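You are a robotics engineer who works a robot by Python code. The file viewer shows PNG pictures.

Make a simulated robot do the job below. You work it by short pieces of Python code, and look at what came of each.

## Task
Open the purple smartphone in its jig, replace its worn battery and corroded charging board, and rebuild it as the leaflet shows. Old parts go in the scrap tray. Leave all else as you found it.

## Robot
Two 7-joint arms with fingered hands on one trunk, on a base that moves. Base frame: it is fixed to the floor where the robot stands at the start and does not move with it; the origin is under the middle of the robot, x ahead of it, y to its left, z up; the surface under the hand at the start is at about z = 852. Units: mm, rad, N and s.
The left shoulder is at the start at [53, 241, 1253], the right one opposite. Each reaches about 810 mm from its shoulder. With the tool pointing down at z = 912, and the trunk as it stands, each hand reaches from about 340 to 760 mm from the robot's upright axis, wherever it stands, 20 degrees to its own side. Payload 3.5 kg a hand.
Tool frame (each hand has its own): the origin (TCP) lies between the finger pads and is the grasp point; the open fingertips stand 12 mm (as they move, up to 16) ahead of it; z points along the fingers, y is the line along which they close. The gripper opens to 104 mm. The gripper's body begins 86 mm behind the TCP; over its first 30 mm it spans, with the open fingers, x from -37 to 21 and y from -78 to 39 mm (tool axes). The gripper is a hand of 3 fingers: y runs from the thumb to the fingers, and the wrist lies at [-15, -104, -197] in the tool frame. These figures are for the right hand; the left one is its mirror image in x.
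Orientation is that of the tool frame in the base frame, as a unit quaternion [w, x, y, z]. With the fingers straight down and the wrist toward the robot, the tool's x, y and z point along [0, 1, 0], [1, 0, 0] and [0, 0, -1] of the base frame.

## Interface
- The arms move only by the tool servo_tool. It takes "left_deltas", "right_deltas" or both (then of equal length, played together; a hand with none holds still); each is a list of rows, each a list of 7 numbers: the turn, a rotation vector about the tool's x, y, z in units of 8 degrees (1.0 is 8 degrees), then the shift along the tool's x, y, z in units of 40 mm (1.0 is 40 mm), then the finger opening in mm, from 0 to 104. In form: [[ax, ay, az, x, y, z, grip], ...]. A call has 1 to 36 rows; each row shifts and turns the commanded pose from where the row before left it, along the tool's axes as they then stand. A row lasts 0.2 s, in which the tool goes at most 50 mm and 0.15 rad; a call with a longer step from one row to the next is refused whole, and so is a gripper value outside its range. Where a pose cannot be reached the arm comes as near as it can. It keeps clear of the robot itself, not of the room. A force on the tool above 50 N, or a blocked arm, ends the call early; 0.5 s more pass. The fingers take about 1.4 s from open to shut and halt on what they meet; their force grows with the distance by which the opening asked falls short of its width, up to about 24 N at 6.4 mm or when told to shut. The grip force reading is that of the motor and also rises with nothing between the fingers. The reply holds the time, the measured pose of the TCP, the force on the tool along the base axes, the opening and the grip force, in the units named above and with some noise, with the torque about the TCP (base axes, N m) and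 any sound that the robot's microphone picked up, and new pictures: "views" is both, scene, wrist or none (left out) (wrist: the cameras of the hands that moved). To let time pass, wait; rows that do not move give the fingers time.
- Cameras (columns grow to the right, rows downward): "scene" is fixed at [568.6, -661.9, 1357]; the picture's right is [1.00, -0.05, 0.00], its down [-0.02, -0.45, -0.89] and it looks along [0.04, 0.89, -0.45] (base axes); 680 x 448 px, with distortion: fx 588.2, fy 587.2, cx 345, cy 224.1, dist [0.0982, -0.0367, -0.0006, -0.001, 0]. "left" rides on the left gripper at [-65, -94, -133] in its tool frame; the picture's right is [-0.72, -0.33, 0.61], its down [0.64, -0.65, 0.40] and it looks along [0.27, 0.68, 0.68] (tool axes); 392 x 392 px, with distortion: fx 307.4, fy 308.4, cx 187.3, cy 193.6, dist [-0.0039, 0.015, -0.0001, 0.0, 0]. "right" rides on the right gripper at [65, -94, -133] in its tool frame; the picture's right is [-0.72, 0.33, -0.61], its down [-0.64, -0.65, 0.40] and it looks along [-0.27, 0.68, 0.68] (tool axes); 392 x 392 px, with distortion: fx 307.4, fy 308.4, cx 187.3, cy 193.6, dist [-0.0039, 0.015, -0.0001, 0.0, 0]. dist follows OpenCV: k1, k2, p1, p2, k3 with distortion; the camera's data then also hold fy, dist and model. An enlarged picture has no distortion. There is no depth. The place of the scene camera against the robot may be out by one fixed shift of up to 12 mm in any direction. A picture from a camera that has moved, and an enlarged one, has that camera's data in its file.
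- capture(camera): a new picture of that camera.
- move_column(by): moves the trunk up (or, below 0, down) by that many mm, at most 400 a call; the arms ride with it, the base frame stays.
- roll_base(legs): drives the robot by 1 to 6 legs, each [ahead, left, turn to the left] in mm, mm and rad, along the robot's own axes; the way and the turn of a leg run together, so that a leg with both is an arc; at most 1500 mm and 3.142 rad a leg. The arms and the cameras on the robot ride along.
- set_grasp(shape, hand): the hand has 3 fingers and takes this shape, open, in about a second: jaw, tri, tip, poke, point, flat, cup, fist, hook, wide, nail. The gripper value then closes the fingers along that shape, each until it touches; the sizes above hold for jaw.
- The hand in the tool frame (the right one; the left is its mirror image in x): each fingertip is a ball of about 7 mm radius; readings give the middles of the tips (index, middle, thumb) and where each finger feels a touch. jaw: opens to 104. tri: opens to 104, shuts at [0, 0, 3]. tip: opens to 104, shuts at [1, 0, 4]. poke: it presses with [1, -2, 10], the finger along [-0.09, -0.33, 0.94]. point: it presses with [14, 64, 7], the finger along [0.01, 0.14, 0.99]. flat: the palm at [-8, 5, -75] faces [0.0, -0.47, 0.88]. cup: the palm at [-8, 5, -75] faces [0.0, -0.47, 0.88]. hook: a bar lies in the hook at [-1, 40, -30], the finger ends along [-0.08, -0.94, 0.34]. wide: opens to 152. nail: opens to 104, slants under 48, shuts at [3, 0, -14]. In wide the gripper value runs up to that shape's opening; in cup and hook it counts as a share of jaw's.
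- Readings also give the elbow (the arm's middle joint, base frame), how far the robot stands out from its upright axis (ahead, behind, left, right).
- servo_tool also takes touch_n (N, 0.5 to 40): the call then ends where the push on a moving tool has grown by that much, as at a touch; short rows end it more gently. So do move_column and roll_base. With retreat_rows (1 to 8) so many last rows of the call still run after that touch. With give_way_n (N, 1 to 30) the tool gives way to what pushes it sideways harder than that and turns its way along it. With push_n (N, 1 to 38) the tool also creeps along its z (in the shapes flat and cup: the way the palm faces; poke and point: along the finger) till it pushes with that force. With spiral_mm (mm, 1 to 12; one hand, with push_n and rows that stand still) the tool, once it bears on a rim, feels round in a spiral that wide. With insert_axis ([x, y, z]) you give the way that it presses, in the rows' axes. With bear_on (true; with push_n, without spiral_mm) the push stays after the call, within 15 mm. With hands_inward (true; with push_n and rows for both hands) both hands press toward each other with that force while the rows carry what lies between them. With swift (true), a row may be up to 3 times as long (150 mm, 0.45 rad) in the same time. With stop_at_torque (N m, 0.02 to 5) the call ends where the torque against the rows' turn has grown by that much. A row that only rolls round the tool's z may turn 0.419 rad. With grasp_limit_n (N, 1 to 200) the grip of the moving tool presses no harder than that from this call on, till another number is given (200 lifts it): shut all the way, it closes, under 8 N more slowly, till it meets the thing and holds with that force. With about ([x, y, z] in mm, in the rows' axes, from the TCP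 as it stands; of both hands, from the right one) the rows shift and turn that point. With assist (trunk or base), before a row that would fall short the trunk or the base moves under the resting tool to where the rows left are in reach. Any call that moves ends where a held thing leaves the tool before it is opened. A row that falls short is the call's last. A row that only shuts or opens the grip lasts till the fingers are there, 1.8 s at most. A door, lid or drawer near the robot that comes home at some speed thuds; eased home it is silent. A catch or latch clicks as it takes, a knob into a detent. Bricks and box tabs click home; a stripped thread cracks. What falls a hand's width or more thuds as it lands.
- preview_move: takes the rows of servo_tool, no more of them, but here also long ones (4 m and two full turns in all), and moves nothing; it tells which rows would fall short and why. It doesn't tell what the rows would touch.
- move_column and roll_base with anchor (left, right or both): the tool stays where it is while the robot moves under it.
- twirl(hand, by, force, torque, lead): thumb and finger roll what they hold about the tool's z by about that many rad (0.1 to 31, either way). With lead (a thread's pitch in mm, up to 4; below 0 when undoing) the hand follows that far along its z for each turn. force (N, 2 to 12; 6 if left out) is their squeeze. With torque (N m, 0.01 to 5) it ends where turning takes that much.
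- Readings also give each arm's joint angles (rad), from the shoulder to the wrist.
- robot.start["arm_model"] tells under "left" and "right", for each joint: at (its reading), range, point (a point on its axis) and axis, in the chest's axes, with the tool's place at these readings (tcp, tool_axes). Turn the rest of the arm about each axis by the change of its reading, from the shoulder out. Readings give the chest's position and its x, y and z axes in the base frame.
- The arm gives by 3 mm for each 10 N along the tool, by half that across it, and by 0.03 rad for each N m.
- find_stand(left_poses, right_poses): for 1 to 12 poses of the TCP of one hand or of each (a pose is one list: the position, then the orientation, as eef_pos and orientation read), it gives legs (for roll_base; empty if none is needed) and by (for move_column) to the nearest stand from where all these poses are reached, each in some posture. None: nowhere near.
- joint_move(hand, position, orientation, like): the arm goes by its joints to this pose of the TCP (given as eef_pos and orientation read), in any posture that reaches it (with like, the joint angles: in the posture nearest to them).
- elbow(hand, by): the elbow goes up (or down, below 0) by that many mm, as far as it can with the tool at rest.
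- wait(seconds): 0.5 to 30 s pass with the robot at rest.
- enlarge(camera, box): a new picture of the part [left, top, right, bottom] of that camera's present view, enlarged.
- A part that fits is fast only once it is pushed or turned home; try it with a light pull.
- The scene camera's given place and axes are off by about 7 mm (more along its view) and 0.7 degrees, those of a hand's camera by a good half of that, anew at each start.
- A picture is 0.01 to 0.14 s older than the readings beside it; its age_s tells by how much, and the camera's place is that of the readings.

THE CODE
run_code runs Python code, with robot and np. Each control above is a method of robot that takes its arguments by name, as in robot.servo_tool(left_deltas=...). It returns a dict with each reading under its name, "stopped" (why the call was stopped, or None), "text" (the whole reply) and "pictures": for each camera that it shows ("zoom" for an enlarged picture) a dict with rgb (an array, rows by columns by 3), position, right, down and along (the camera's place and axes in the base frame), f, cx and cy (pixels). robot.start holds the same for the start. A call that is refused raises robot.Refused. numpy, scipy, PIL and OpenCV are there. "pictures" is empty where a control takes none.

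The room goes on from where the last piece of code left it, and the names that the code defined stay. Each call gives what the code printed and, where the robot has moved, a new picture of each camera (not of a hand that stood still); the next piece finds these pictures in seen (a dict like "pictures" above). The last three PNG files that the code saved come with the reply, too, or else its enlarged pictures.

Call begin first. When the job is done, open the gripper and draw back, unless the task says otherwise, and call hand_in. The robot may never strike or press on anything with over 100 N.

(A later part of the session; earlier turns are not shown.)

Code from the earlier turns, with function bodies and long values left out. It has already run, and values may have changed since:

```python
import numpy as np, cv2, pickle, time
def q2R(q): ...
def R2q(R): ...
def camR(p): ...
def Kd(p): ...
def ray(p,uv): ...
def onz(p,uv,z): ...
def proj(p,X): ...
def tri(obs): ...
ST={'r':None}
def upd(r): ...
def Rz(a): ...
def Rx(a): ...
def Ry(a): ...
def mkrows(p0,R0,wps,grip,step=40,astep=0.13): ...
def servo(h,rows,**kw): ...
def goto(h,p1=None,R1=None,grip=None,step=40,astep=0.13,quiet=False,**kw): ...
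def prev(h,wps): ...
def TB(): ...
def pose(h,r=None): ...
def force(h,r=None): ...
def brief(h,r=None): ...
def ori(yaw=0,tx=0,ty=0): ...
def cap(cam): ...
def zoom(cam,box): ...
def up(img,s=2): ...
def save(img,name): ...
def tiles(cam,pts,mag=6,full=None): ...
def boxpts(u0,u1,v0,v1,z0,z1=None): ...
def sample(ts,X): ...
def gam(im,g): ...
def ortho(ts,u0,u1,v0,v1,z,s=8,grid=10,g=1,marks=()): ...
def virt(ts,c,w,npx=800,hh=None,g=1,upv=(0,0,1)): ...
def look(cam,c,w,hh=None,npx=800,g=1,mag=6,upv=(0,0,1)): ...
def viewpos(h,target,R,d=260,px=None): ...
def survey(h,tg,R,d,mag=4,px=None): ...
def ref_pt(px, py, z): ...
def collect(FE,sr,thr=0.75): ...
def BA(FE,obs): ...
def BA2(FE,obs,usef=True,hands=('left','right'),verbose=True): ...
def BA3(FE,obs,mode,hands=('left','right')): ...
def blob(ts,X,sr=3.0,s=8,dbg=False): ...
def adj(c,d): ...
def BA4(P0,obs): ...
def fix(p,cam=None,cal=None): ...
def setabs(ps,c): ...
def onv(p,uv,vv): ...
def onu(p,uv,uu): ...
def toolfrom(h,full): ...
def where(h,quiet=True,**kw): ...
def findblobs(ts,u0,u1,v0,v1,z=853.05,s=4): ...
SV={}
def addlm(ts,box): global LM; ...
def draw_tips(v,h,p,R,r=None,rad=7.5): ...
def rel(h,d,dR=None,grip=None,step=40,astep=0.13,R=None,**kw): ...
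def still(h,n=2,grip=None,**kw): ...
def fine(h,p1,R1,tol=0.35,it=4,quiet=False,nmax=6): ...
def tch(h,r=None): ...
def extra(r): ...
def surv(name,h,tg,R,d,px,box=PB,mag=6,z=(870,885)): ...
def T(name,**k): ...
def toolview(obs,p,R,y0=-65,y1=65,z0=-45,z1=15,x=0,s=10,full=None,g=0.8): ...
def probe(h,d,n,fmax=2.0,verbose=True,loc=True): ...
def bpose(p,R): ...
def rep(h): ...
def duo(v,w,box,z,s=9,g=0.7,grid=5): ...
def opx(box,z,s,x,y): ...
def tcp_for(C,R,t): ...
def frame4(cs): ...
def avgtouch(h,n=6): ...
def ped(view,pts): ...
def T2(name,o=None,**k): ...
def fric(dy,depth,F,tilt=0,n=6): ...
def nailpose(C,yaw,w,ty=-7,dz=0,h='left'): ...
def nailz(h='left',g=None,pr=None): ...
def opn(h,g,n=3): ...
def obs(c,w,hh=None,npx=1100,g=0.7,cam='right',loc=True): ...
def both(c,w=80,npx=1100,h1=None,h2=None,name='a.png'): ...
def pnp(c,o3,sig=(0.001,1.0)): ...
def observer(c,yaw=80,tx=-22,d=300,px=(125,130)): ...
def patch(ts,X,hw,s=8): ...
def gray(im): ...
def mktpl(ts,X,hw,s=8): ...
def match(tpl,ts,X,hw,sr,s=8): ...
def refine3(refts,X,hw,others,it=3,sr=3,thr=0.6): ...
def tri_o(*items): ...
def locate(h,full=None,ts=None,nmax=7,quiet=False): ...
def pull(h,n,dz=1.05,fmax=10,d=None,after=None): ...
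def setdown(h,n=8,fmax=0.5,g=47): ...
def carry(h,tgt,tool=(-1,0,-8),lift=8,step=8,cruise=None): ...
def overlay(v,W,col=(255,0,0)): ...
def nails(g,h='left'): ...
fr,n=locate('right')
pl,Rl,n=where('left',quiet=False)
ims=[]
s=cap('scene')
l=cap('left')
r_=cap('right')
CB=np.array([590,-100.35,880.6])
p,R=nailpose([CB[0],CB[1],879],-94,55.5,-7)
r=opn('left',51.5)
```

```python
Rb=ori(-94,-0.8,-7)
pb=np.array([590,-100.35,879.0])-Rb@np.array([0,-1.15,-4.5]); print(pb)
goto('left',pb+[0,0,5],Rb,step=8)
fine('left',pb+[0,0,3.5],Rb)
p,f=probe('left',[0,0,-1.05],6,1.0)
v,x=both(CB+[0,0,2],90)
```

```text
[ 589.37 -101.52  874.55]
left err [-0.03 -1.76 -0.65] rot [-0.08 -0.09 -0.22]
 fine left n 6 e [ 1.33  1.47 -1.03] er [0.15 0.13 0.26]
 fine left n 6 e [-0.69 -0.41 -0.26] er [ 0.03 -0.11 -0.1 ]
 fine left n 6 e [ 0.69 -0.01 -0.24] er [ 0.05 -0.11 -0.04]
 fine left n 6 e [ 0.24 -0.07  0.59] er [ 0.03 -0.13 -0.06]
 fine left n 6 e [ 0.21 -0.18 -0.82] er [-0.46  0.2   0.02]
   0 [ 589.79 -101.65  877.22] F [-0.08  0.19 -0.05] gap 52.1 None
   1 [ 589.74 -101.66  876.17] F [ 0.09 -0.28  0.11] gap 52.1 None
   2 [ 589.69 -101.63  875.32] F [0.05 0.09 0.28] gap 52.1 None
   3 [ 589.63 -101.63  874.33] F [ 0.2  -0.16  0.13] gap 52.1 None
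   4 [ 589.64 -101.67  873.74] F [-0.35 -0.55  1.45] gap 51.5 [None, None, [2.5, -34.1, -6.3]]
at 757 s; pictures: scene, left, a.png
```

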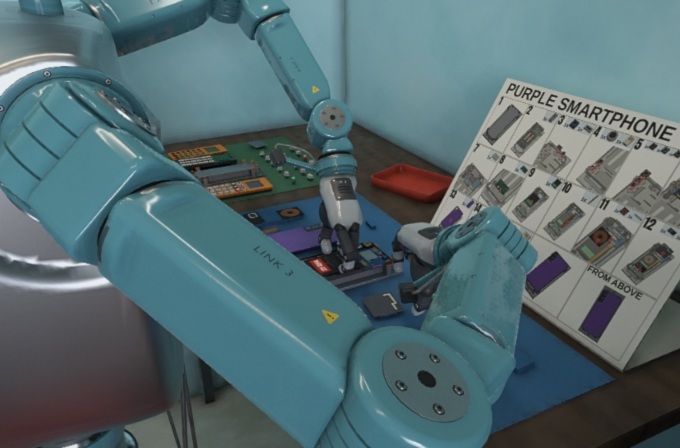

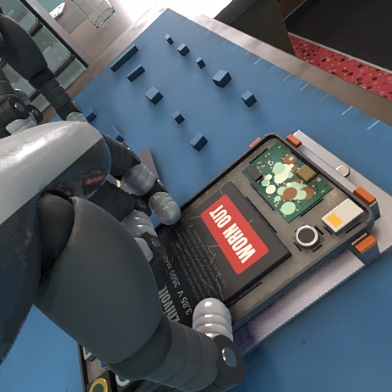

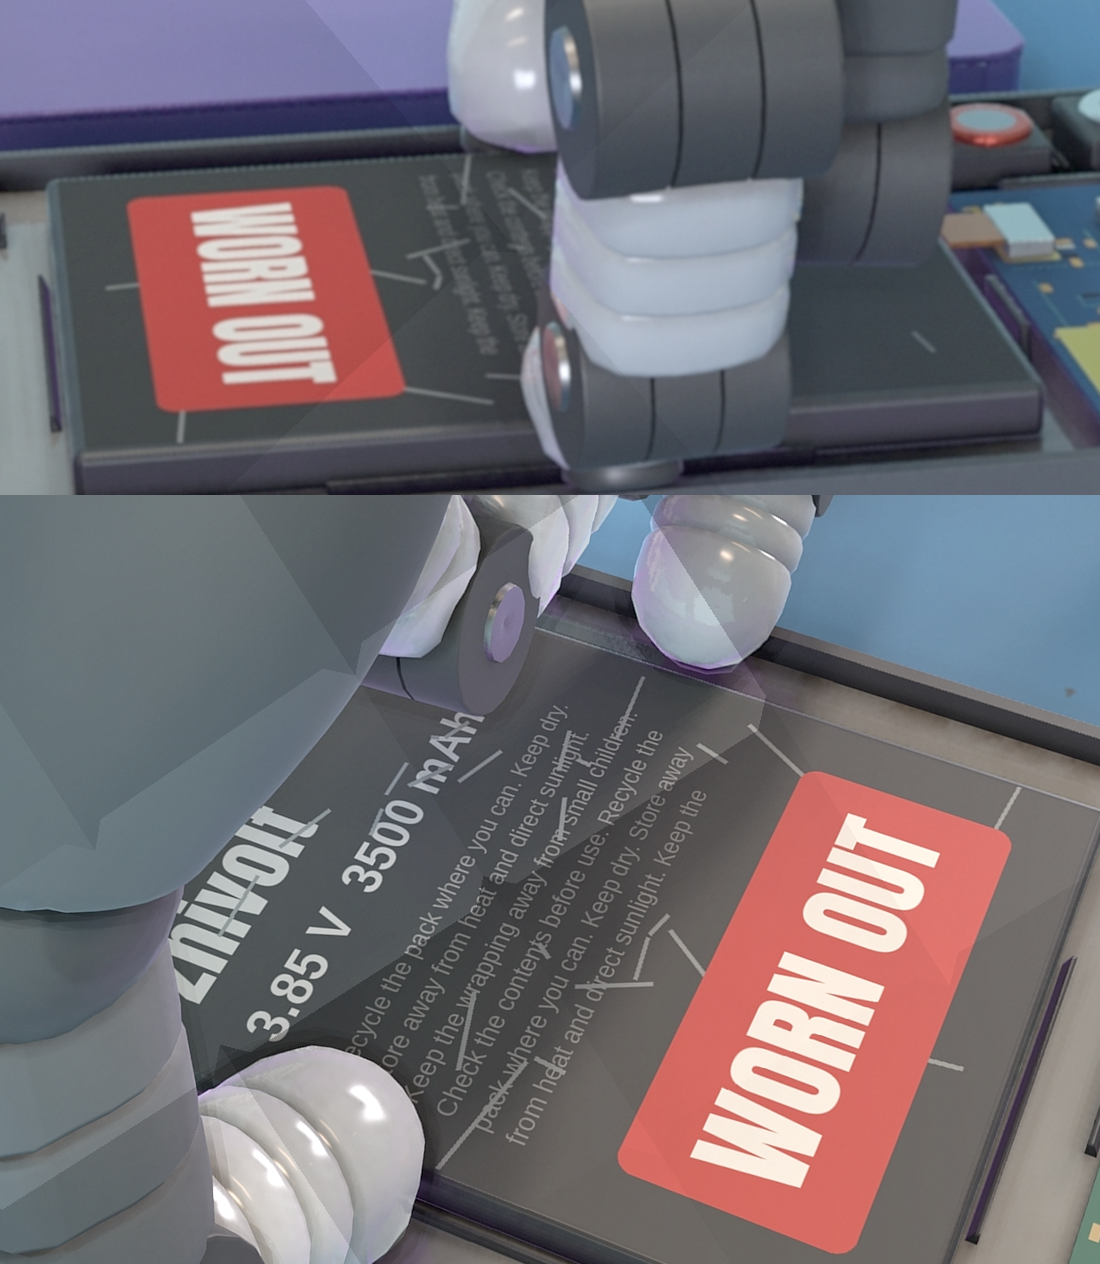

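```python
def touchW(h='left',n=4):
    m=avgtouch(h,n); p,R,_=where(h,nmax=4)
    print('   tcp',p,'touch world',[None if t is None else np.round(p+R@t,1) for t in m]); return p,R
touchW()
rel('left',[0,0,-1.05]); touchW()
v,x=both(CB+[0,0,2],90)
```

```text
idx None mid None th [  2.92 -35.88  -5.5 ] F [-0.02 -0.18  1.16] gap,gf [51.28  0.08] tips [ -0.1   33.4  -10.9   -0.12 -33.7  -12.6 ]
   tcp [ 589.61 -101.55  873.88] touch world [None, None, array([595.7, -66. , 878.8])]
   idx None mid None th [  1.53 -33.23  -6.38] F [-0.18 -0.44  2.1 ] gap,gf [51.27  0.08] tips [ -0.1   33.4  -10.9   -0.12 -33.77 -12.77]
   tcp [ 589.51 -101.7   873.16] touch world [None, None, array([594.1, -68.7, 879.1])]
at 761 s; pictures: scene, a.png
```

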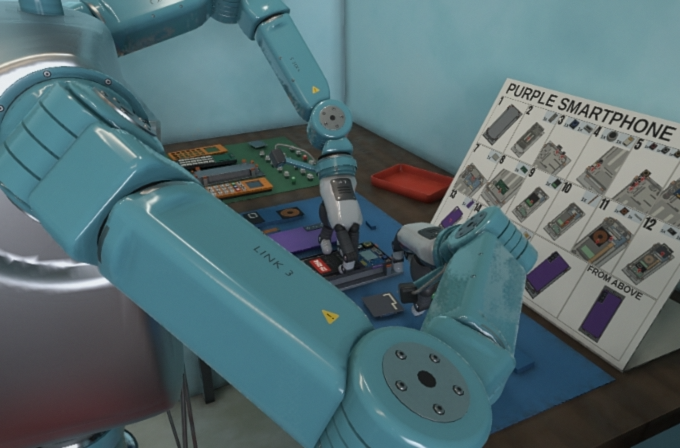

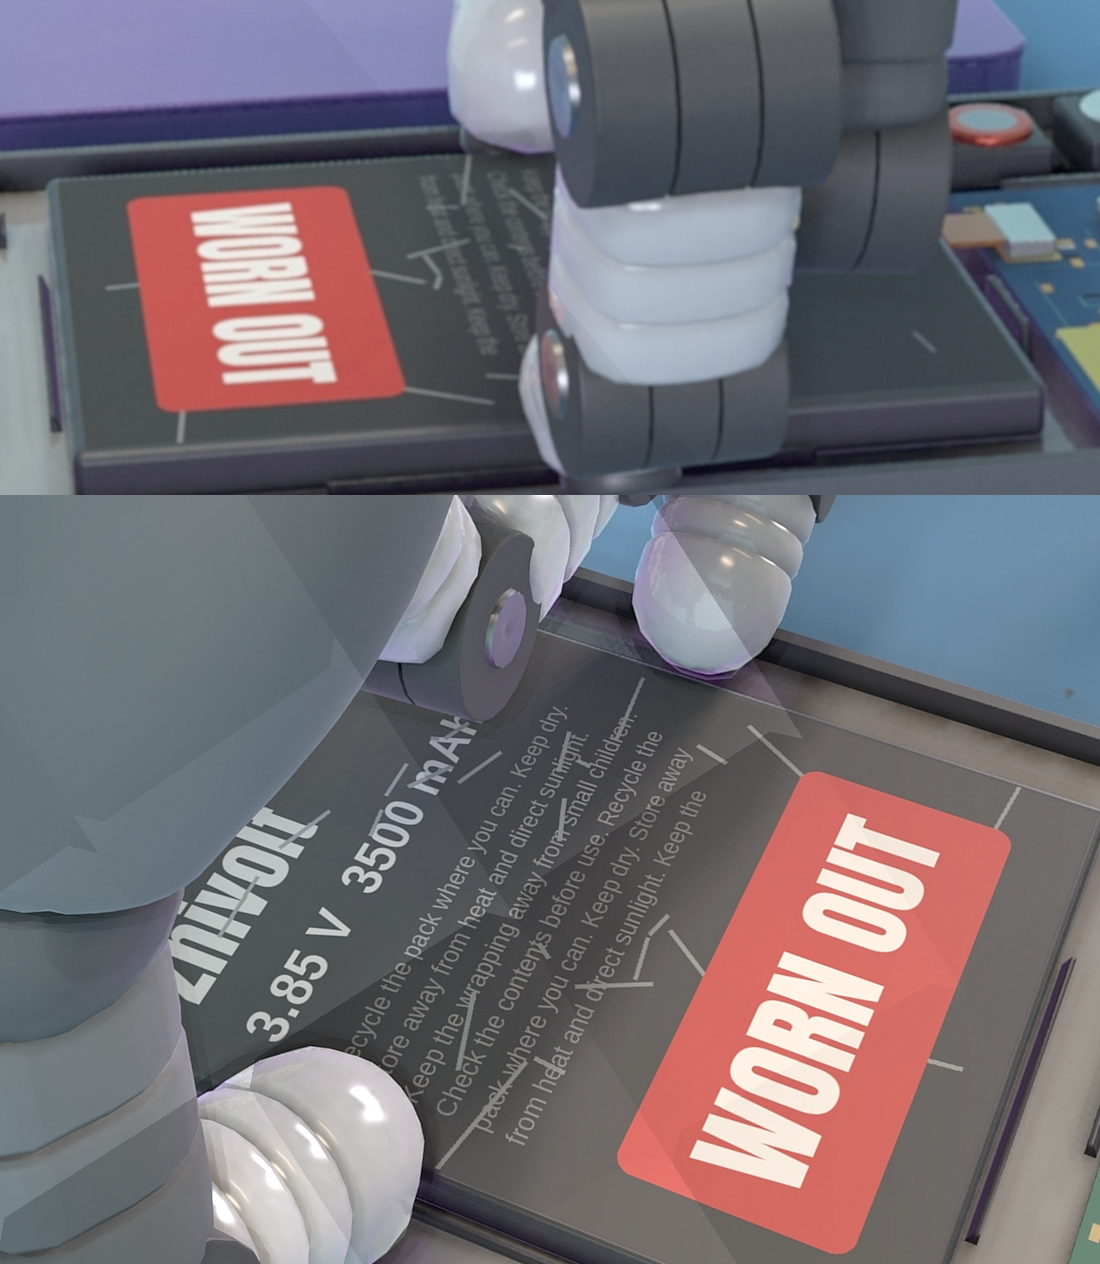

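```python
rel('left',[0,0,-1.05]); touchW(n=3)
r=still('left',3,grip=46.5); rep('left'); touchW()
v,x=both(CB+[0,0,2],90)
```

```text
idx [ 1.1  36.   -5.17] mid None th [  0.93 -32.1   -5.73] F [ 0.42 -0.13  5.23] gap,gf [51.17  0.07] tips [ -0.1   32.8  -11.3   -0.3  -34.37 -12.1 ]
   tcp [ 590.19 -101.77  873.19] touch world [array([ 589.3, -137.8,  878.3]), None, array([594. , -69.8, 878.7])]
   left p [ 591.65 -100.37  871.8 ] F [0.95 0.81 3.54] gap 50.0 gf 4.8 [[0.5, 28.0, -6.6], None, [0.7, -28.8, -6.2]]
   idx [-0.3  28.12 -7.15] mid None th [  1.07 -29.17  -6.05] F [0.63 2.12 3.77] gap,gf [50.5   5.15] tips [ -1.   31.  -11.7  -0.4 -33.3 -12.8]
   tcp [ 590.19 -101.03  872.4 ] touch world [array([ 588.8, -129.1,  879.7]), None, array([594. , -72. , 878.1])]
at 767 s; pictures: scene, a.png
```

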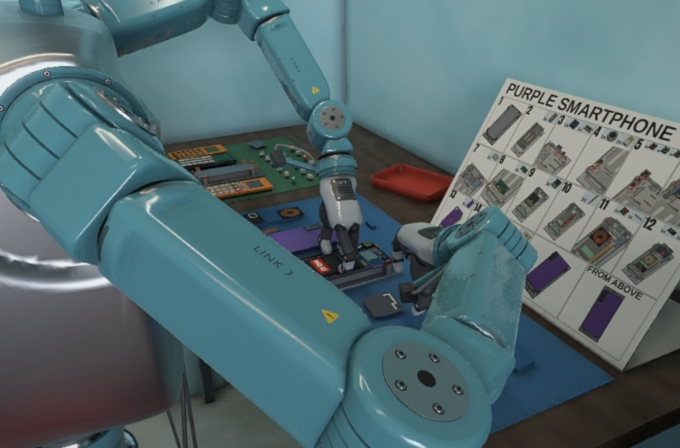

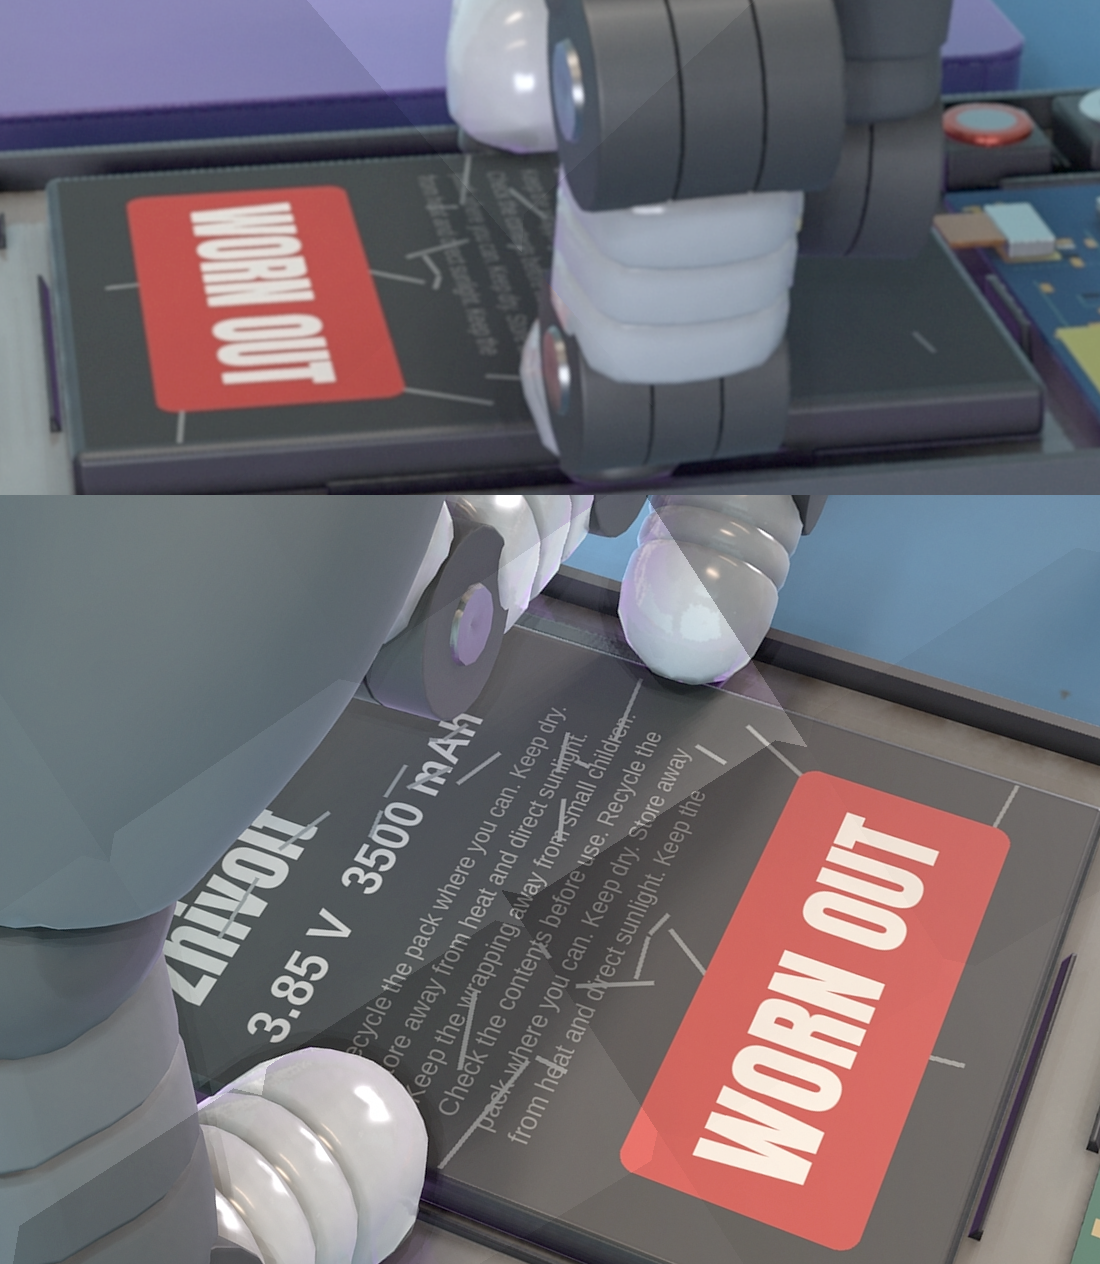

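```python
r=still('left',3,grip=43); rep('left'); touchW(n=3)
pull('left',9,fmax=9,after=8)
touchW(n=2)
v,x=both(CB+[0,0,2],100)
```

```text
left p [ 591.56 -100.33  871.9 ] F [0.84 2.01 3.99] gap 50.5 gf 4.6 [[-0.2, 28.1, -6.9], None, [1.7, -29.2, -5.7]]
   idx [ 0.17 27.77 -7.13] mid None th [  1.13 -29.17  -5.7 ] F [1.01 1.99 3.96] gap,gf [50.5   4.83] tips [ -1.   31.  -11.7  -0.4 -33.3 -12.8]
   tcp [ 590.19 -101.03  872.41] touch world [array([ 589.3, -128.8,  879.6]), None, array([594. , -72. , 877.8])]
   left p [ 591.55 -100.11  872.2 ] F [-0.28  0.37  0.94] gap 50.6 gf 5.0 [[-0.2, 28.3, -5.9], None, [2.1, -28.4, -5.6]]
   left p [ 591.46 -100.29  872.3 ] F [0.77 2.54 0.56] gap 50.6 gf 4.7 [[0.6, 28.0, -6.1], None, [1.6, -28.4, -4.8]]
   left p [ 592.58 -101.45  872.7 ] F [ 0.07  1.09 -1.33] gap 50.6 gf 14.7 [[3.4, 27.9, -5.1], None, [1.7, -27.9, -4.6]]
   left p [ 591.36 -102.22  874.2 ] F [ 1.6   2.49 -1.51] gap 51.1 gf 24.0 [[4.3, 27.6, -5.6], None, [1.7, -27.8, -4.7]]
   left p [ 591.72 -102.16  874.3 ] F [ 1.52  2.34 -4.75] gap 52.4 gf 23.9 [[4.1, 28.6, -5.6], None, [1.9, -27.6, -4.1]]
  >> heard: pop
   left p [ 591.85 -102.11  877.3 ] F [-0.02  0.1  -0.16] gap 50.7 gf 9.1 [[4.0, 28.7, -5.9], None, [1.9, -27.4, -5.2]]
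   idx [ 3.95 28.95 -4.85] mid None th [  1.8 -27.4  -5.2] F [ 0.03  0.03 -0.48] gap,gf [50.6   7.85] tips [  0.6  31.2 -11.4  -0.3 -32.3 -12.9]
   tcp [ 590.06 -101.73  877.05] touch world [array([ 592.5, -130.9,  881.6]), None, array([594.4, -74.5, 881.8])]
at 777 s; pictures: scene, left, a.png
```

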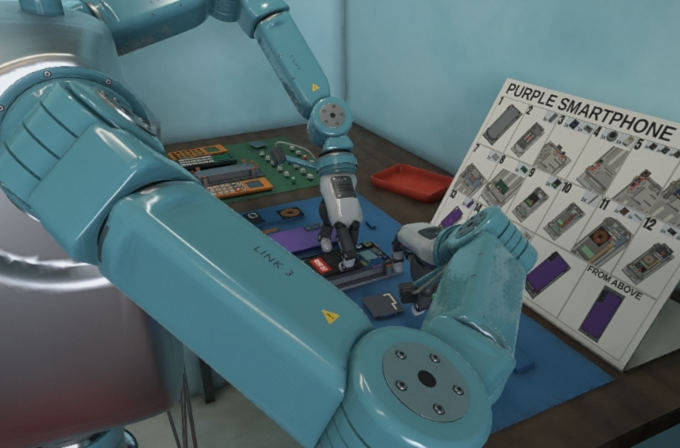

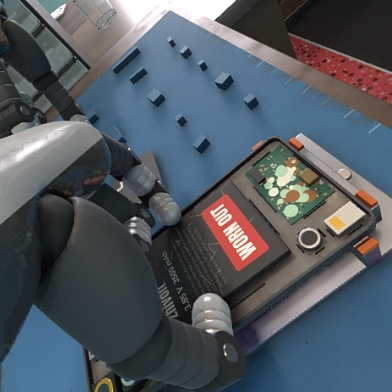

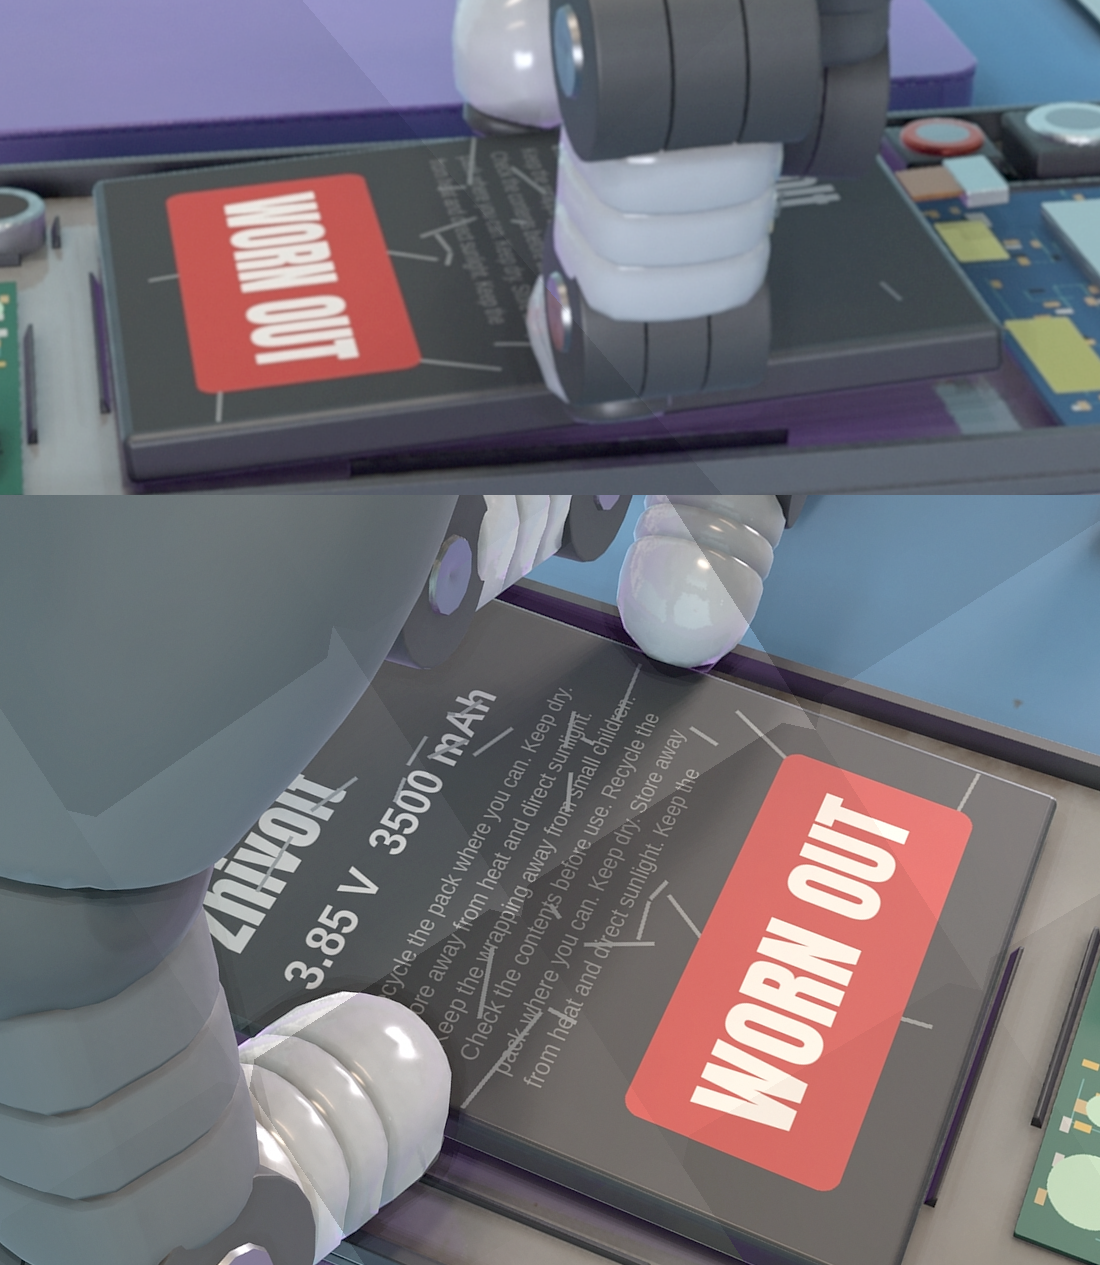

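```python
p,f=probe('left',[0,0,-1.05],5,0.8)
r=opn('left',54.5); rep('left'); 
rel('left',[0,0,6]); r=opn('left',51.3); rep('left')
pb=np.array([585.0,-101.3,874.5])
fine('left',pb+[0,0,3.5],Rb,it=3)
v,x=both(CB+[0,0,2],100)
```

```text
0 [ 590.   -101.82  875.74] F [0.23 0.37 0.22] gap 50.4 [[4.2, 27.9, -5.4], None, [1.4, -27.0, -4.9]]
   1 [ 590.   -101.87  875.06] F [0.53 0.13 1.38] gap 50.4 [[2.5, 28.0, -5.3], None, [3.0, -28.0, -5.0]]
   left p [ 590.88 -101.34  874.8 ] F [-0.02 -0.3   1.38] gap 54.3 gf 0.0 [[0.7, 33.5, -4.1], None, [3.4, -32.4, -2.0]]
   left p [ 591.29 -101.64  881.2 ] F [ 0.06 -0.05  0.07] gap 51.1 gf 0.0 None
 fine left n 6 e [-5.15  0.35 -3.7 ] er [-0.44  0.21  0.01]
 fine left n 6 e [ 0.5  -0.44  0.5 ] er [ 0.03 -0.06  0.02]
 fine left n 6 e [-0.67 -0.07  0.23] er [-0.02  0.01  0.01]
 fine left n 6 e [ 0.42 -0.32  0.32] er [ 0.   -0.02  0.03]
at 784 s; pictures: scene, left, a.png
```

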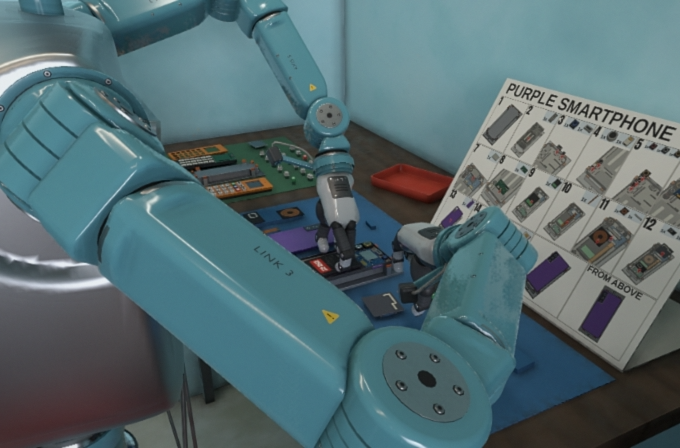

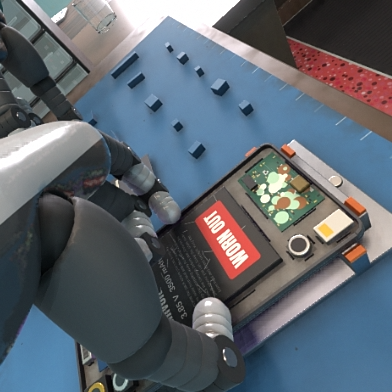

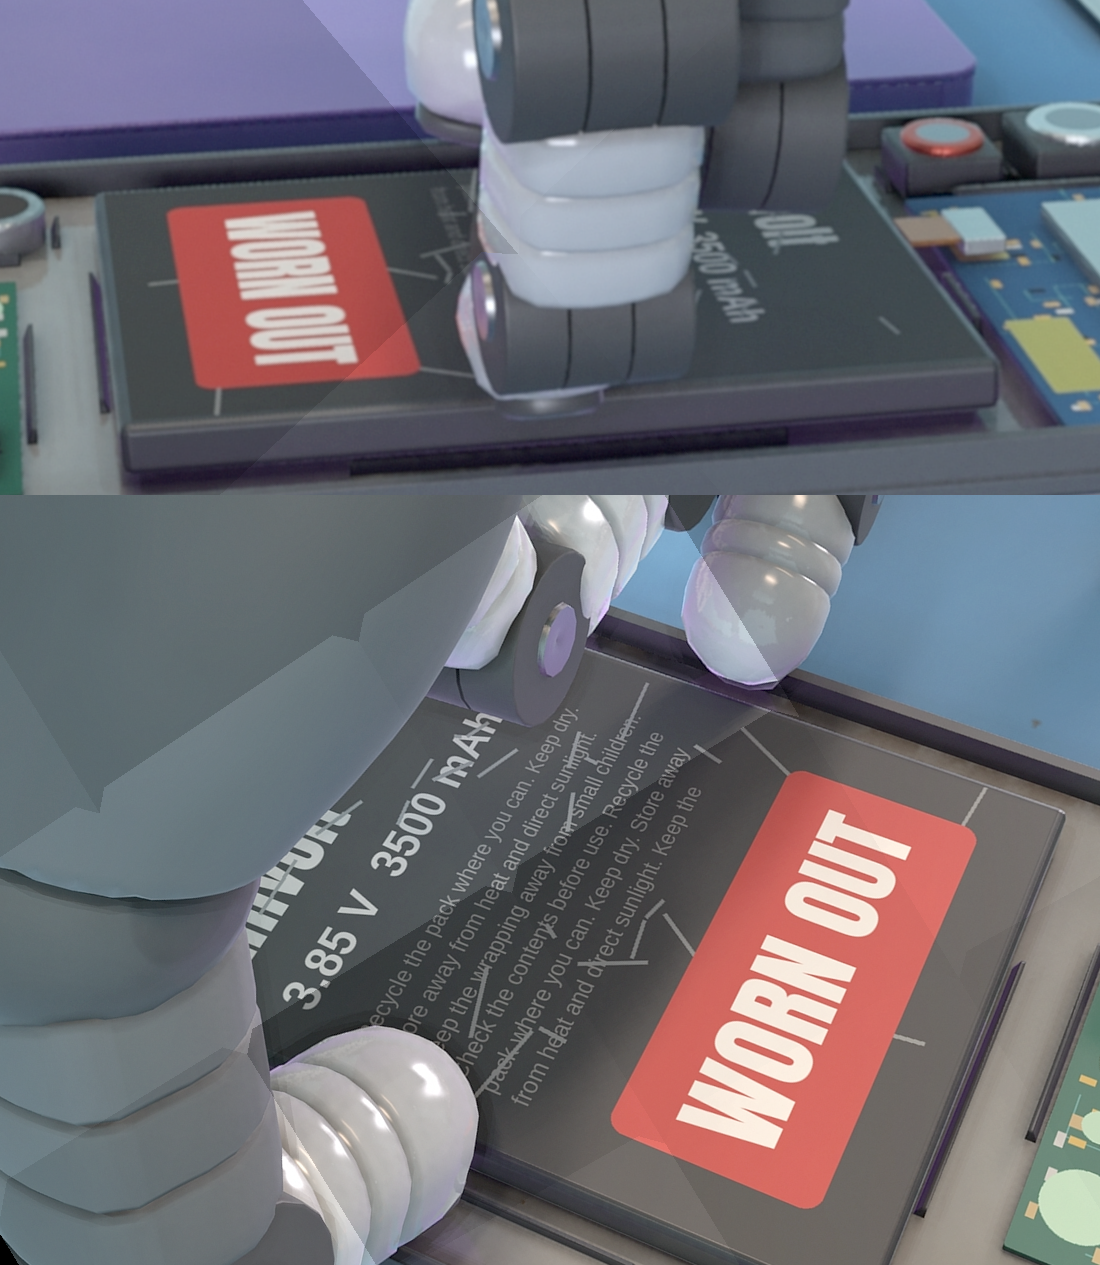

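```python
p,f=probe('left',[0,0,-1.05],6,1.2)
touchW(n=2)
r=still('left',3,grip=46.5); rep('left'); touchW(n=3)
```

```text
0 [ 584.3  -101.82  876.66] F [-0.2   0.01  0.33] gap 51.1 None
   1 [ 584.44 -101.77  875.53] F [-0.09 -0.21 -0.13] gap 51.1 None
   2 [ 584.33 -101.84  875.6 ] F [-0.15 -0.17 -0.15] gap 51.1 None
   3 [ 584.25 -101.87  874.41] F [-0.02 -0.52  0.49] gap 51.0 [[-0.3, 27.5, -6.3], None, None]
   4 [ 584.21 -102.01  873.3 ] F [-0.21 -0.15  1.43] gap 50.8 [[-1.1, 27.9, -6.9], None, None]
   idx [-0.1  28.15 -7.5 ] mid None th None F [-0.06 -0.47  1.01] gap,gf [50.8   0.05] tips [ -0.2  32.8 -11.7  -0.9 -33.8 -12.8]
   tcp [ 584.23 -101.97  873.38] touch world [array([ 583.1, -130. ,  881.3]), None, None]
   left p [ 585.26 -101.87  872.8 ] F [0.23 0.   1.22] gap 50.4 gf 8.8 [[2.1, 28.5, -6.0], None, [2.6, -27.9, -4.6]]
   idx [ 3.2  28.2  -5.83] mid None th [  2.3  -27.93  -5.17] F [0.2  0.3  1.27] gap,gf [50.37 14.4 ] tips [ -0.43  31.53 -12.03  -0.8  -32.2  -12.6 ]
   tcp [ 584.54 -101.77  873.43] touch world [array([ 586.5, -130.1,  879.3]), None, array([589.4, -74. , 877.8])]
at 795 s; pictures: scene, left, 5045_zoom.png, 5046_zoom.png, 5047_zoom.png
```

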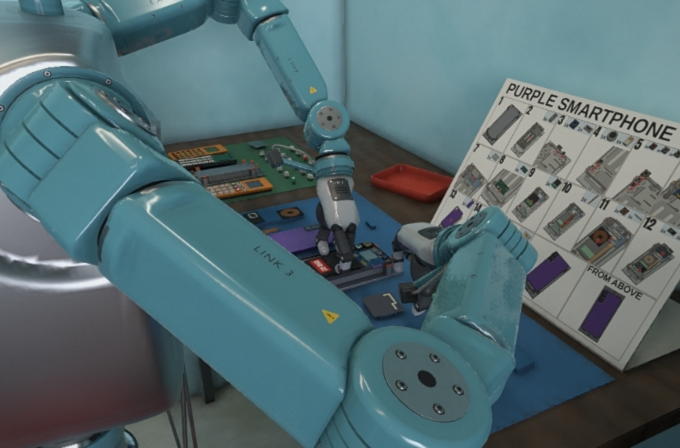

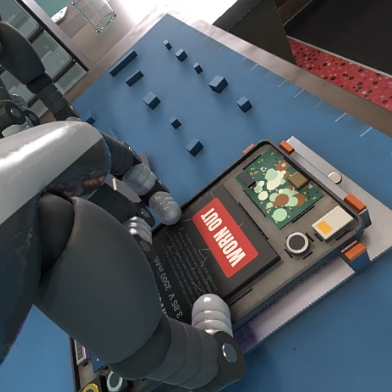

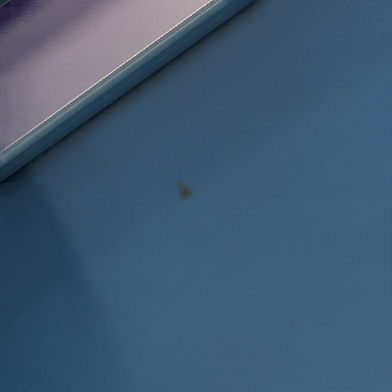

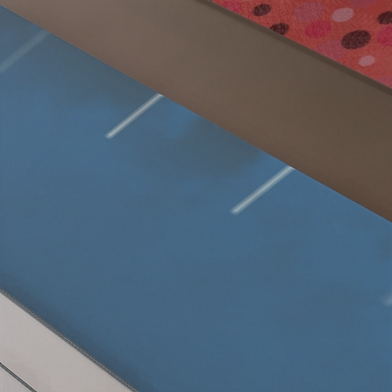

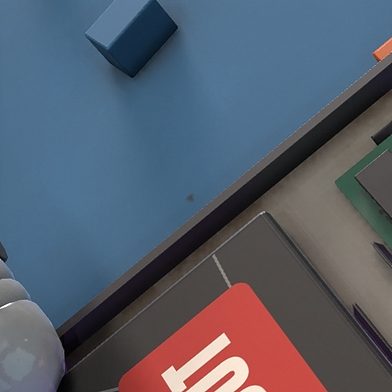

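```python
r=still('left',2,grasp_limit_n=10); rep('left')
pull('left',3,fmax=4)
rel('left',[0,0,7],step=2); touchW(n=2)
v,x=both(CB+[0,0,8],100)
```

```text
left p [ 585.48 -101.86  872.8 ] F [0.47 0.47 1.31] gap 50.4 gf 10.7 [[2.8, 28.7, -6.3], None, [1.8, -26.9, -5.5]]
   left p [ 586.22 -101.21  873.6 ] F [ 0.18 -0.19 -0.64] gap 50.3 gf 9.9 [[3.4, 27.7, -5.8], None, [2.9, -28.0, -4.8]]
   left p [ 586.31 -101.25  873.6 ] F [-0.09 -0.34 -0.18] gap 50.3 gf 10.1 [[2.8, 27.7, -5.9], None, [2.5, -28.5, -5.0]]
   left p [ 586.8  -102.35  875.2 ] F [-0.32 -0.2  -0.17] gap 50.3 gf 10.2 [[2.5, 28.3, -6.1], None, [1.8, -28.3, -5.3]]
   idx [ 2.65 28.4  -6.2 ] mid None th [  1.5 -27.3  -5.2] F [ 0.07  0.3  -0.31] gap,gf [50.3 10. ] tips [ -1.1  31.4 -11.9  -0.8 -32.2 -12.6]
   tcp [ 584.45 -101.66  882.9 ] touch world [array([ 585.8, -130.1,  889.2]), None, array([588.5, -74.5, 887.5])]
at 801 s; pictures: scene, left, a.png
```

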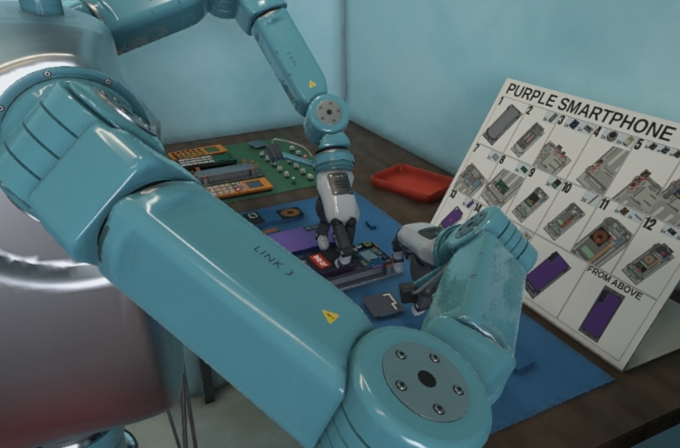

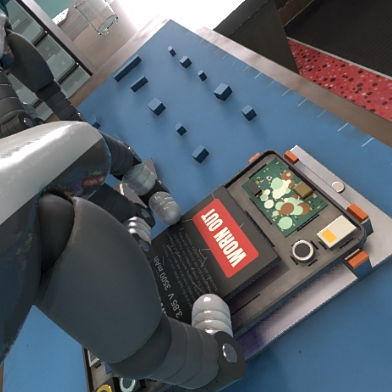

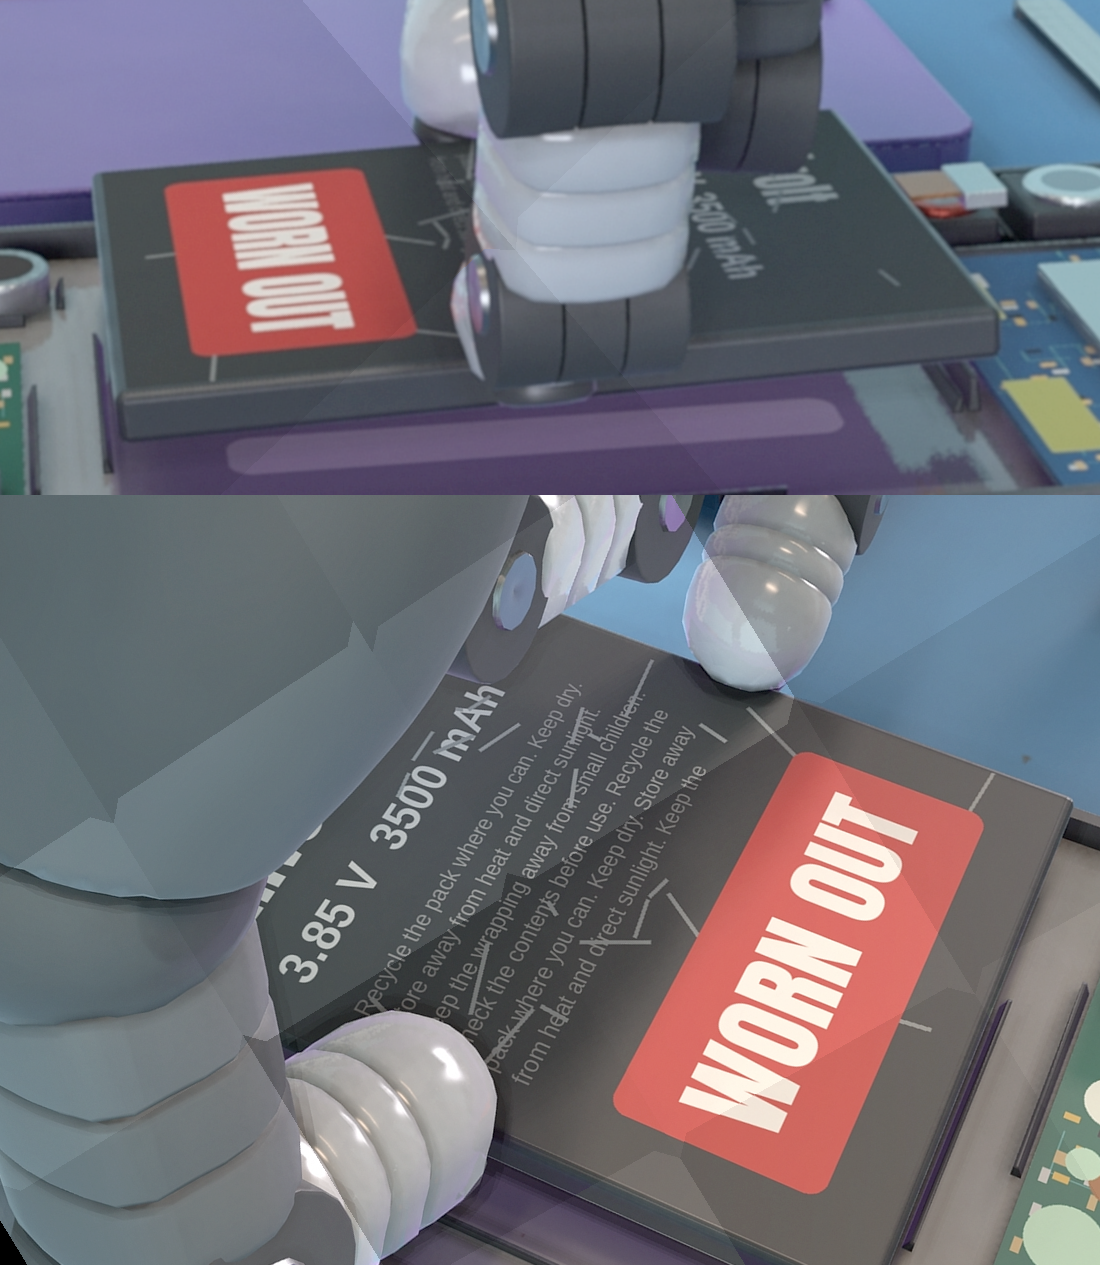

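```python
rel('left',[0,0,18],step=4); rep('left')
p,R=pose('left')
for yaw in (0,30,60,90):
    print('--- dyaw',yaw); r=prev('left',[([720,140,901],R),([885,150,901],Rz(yaw)@R),([885,150,862],Rz(yaw)@R)])
s=look('scene',[900,152,865],260,130,1000,0.8); save(s['rgb'],'a.png')
```

```text
left p [ 585.84 -101.8   900.9 ] F [-0.13 -0.05 -0.4 ] gap 50.3 gf 9.8 [[3.0, 27.6, -5.8], None, [2.5, -28.2, -5.2]]
--- dyaw 0
left hand would fall short: row 4, 5, 6 (row 4: the arm is stretched; short by 27.0 mm and 0.0 rad; no clear posture reaches the last pose from here; it does with the base 100.0 mm ahead and 0.0 to the left and the trunk moved by -150.0; with assist the robot looks for a place from which the rows are in reach)
left fingertips at the last pose, as now bent (base frame): [[757.0, 473.0, 874.0], [760.0, 510.0, 919.0], [735.0, 532.0, 874.0]]
--- dyaw 30
left hand would fall short: row 5, 6 (row 5: the arm is stretched; short by 82.0 mm and 0.262 rad; the last pose is in reach with the trunk moved by -150.0 mm; with assist the robot looks for a place from which the rows are in reach)
left fingertips at the last pose, as now bent (base frame): [[770.0, 482.0, 874.0], [754.0, 516.0, 919.0], [721.0, 523.0, 874.0]]
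--- dyaw 60
every row is in reach
left fingertips at the last pose, as now bent (base frame): [[776.0, 497.0, 874.0], [745.0, 518.0, 919.0], [714.0, 508.0, 874.0]]
--- dyaw 90
every row is in reach
left fingertips at the last pose, as now bent (base frame): [[774.0, 513.0, 874.0], [737.0, 516.0, 919.0], [715.0, 491.0, 874.0]]
at 802 s; pictures: scene, left, a.png
```

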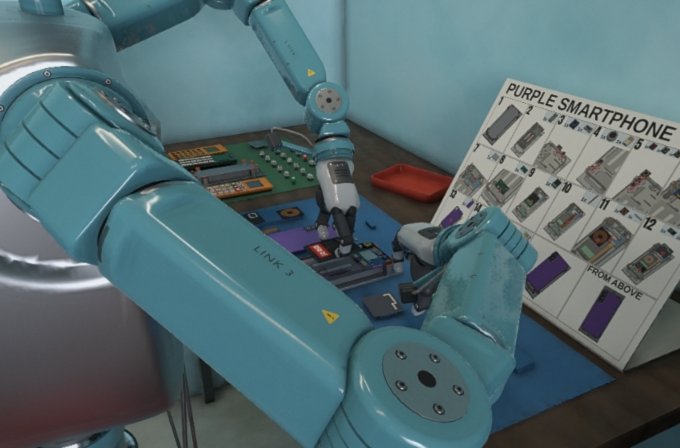

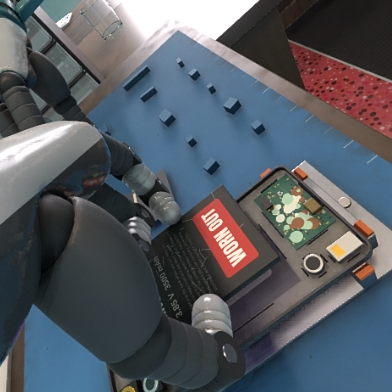

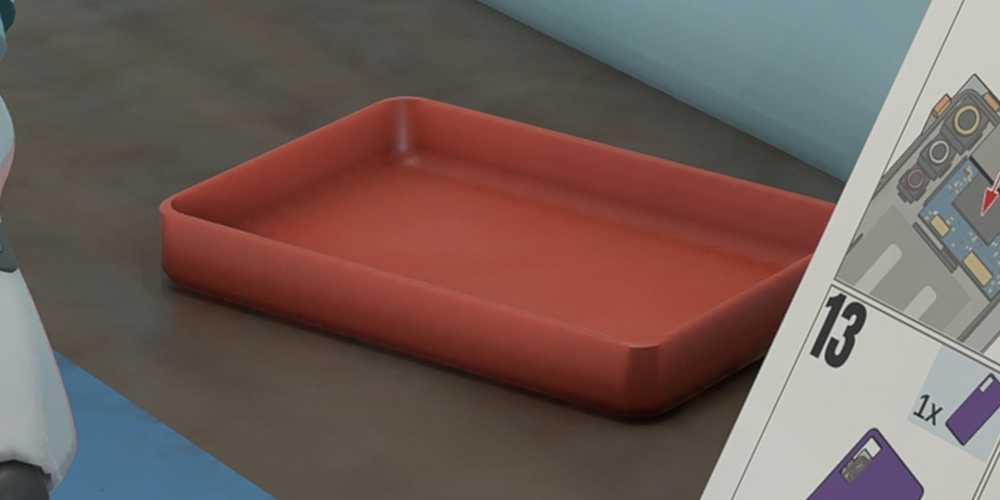

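```python
r=rel('left',[70,110,0],Rz(25),step=9,astep=0.05); rep('left')
if not r['stopped']:
    r=rel('left',[130,100,5],Rz(75),step=9,astep=0.05); rep('left')
l=cap('left'); s=cap('scene'); save(up(l['rgb'],2),'a.png')
print(pose('left'))
```

```text
left p [655.11   8.33 902.2 ] F [ 0.54  1.18 -0.3 ] gap 50.9 gf 9.4 [[4.7, 29.3, -5.1], None, [1.4, -27.4, -5.4]]
   left p [754.2   84.67 903.8 ] F [ 0.13 -0.93 -0.8 ] gap 50.9 gf 10.4 [[4.4, 29.4, -4.8], None, [2.8, -26.3, -4.7]]
  >> left hand out of reach, approached as far as the arm can: row 21 (row 21: joint 5, 7 at its end (1 is at the shoulder); short by 5.0 mm and 0.052 rad)
(array([754.2 ,  84.67, 903.8 ]), array([[ 0.24,  0.97, -0.02],
       [ 0.96, -0.24, -0.13],
       [-0.13,  0.02, -0.99]]))
at 812 s; pictures: scene, left, a.png
```

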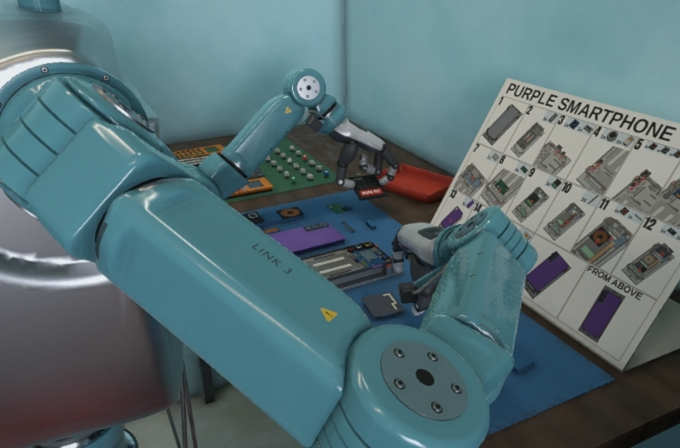

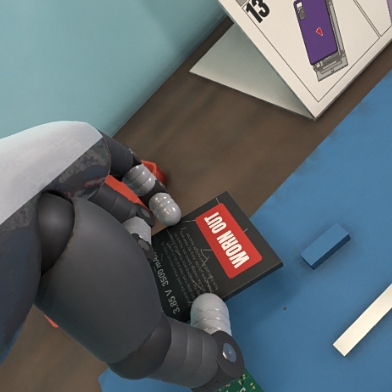

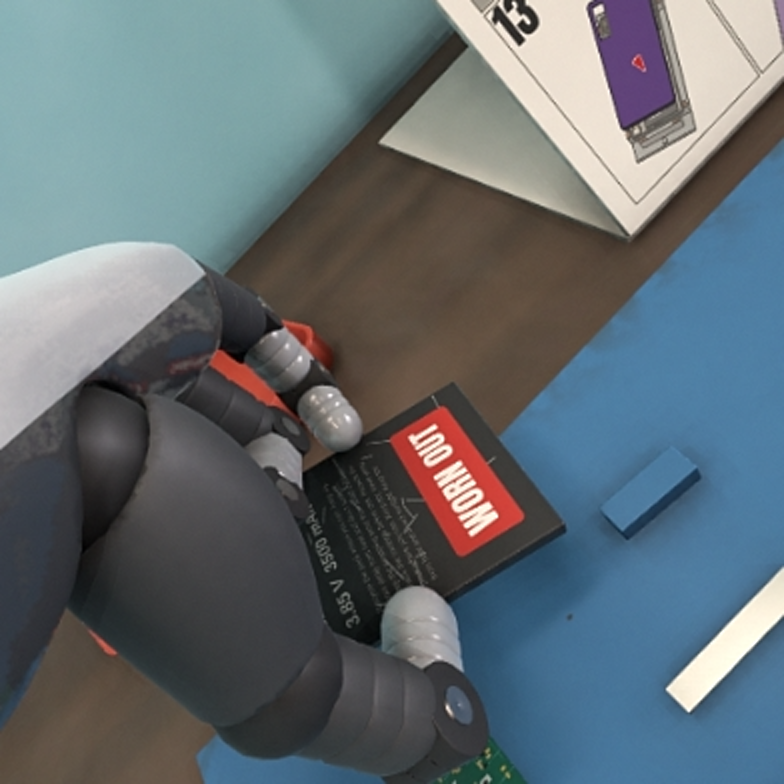

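```python
r=ST['r']; print(r['left_joint angles'],TB().T@np.array(r['left_elbow']))
print([j['range'] for j in robot.start['arm_model']['left']['joints']] if 'joints' in robot.start['arm_model']['left'] else robot.start['arm_model']['left'])
p,R=pose('left')
for yaw in (0,-10,-20):
    print('--- dyaw',yaw); r=prev('left',[([820,120,903],Rz(yaw)@R),([890,150,903],Rz(yaw)@R),([890,150,858],Rz(yaw)@R)])
s=look('scene',[780,100,900],200,130,1100,0.8); save(s['rgb'],'a.png')
```

```text
[0.641, 0.026, 0.03, 1.778, -2.857, 1.651, 3.018] [425.98 142.1  935.5 ]
{'at': [0.25045, 0.51697, -0.11641, 2.49216, 0.40911, -1.87553, 0.4969], 'range': [[-1.15192, 2.96706], [-0.40143, 2.56563], [-2.56563, 2.56563], [0.03491, 2.51327], [-2.86234, 2.86234], [-2.00713, 2.00713], [-3.00197, 3.00197]], 'point': [[20.0, 173.5, 0.0], [20.0, 240.5, 0.0], [39.5, 285.2, -76.2], [113.1, 386.7, -248.5], [176.5, 352.4, -188.8], [255.8, 266.4, -40.0], [292.8, 266.4, -80.7]], 'axis': [[0.0, -1.0, 0.0], [0.9688, 0.0, 0.2479], [-0.2155, -0.4943, 0.8422], [0.0091, -0.8634, -0.5044], [-0.4189, 0.4547, -0.7859], [-0.3528, -0.8791, -0.3205], [-0.6724, 0.0, 0.7402]], 'slides': [False, False, False, False, False, False, False], 'tcp': [377.8, 251.3, -226.8], 'tool_axes': [[0.0001, 1.0, 0.0], [0.9958, -0.0001, 0.0916], [0.0916, 0.0, -0.9958]]}
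--- dyaw 0
every row is in reach
left fingertips at the last pose, as now bent (base frame): [[779.0, 509.0, 869.0], [743.0, 518.0, 915.0], [717.0, 497.0, 870.0]]
--- dyaw -10
every row is in reach
left fingertips at the last pose, as now bent (base frame): [[780.0, 504.0, 869.0], [746.0, 519.0, 915.0], [717.0, 503.0, 870.0]]
--- dyaw -20
left hand would fall short: row 4 (row 4: the arm is stretched; short by 34.0 mm and 0.0 rad; the last pose is in reach with the trunk moved by -100.0 mm; with assist the robot looks for a place from which the rows are in reach)
left fingertips at the last pose, as now bent (base frame): [[780.0, 498.0, 869.0], [749.0, 519.0, 915.0], [717.0, 508.0, 870.0]]
at 812 s; pictures: scene, a.png
```

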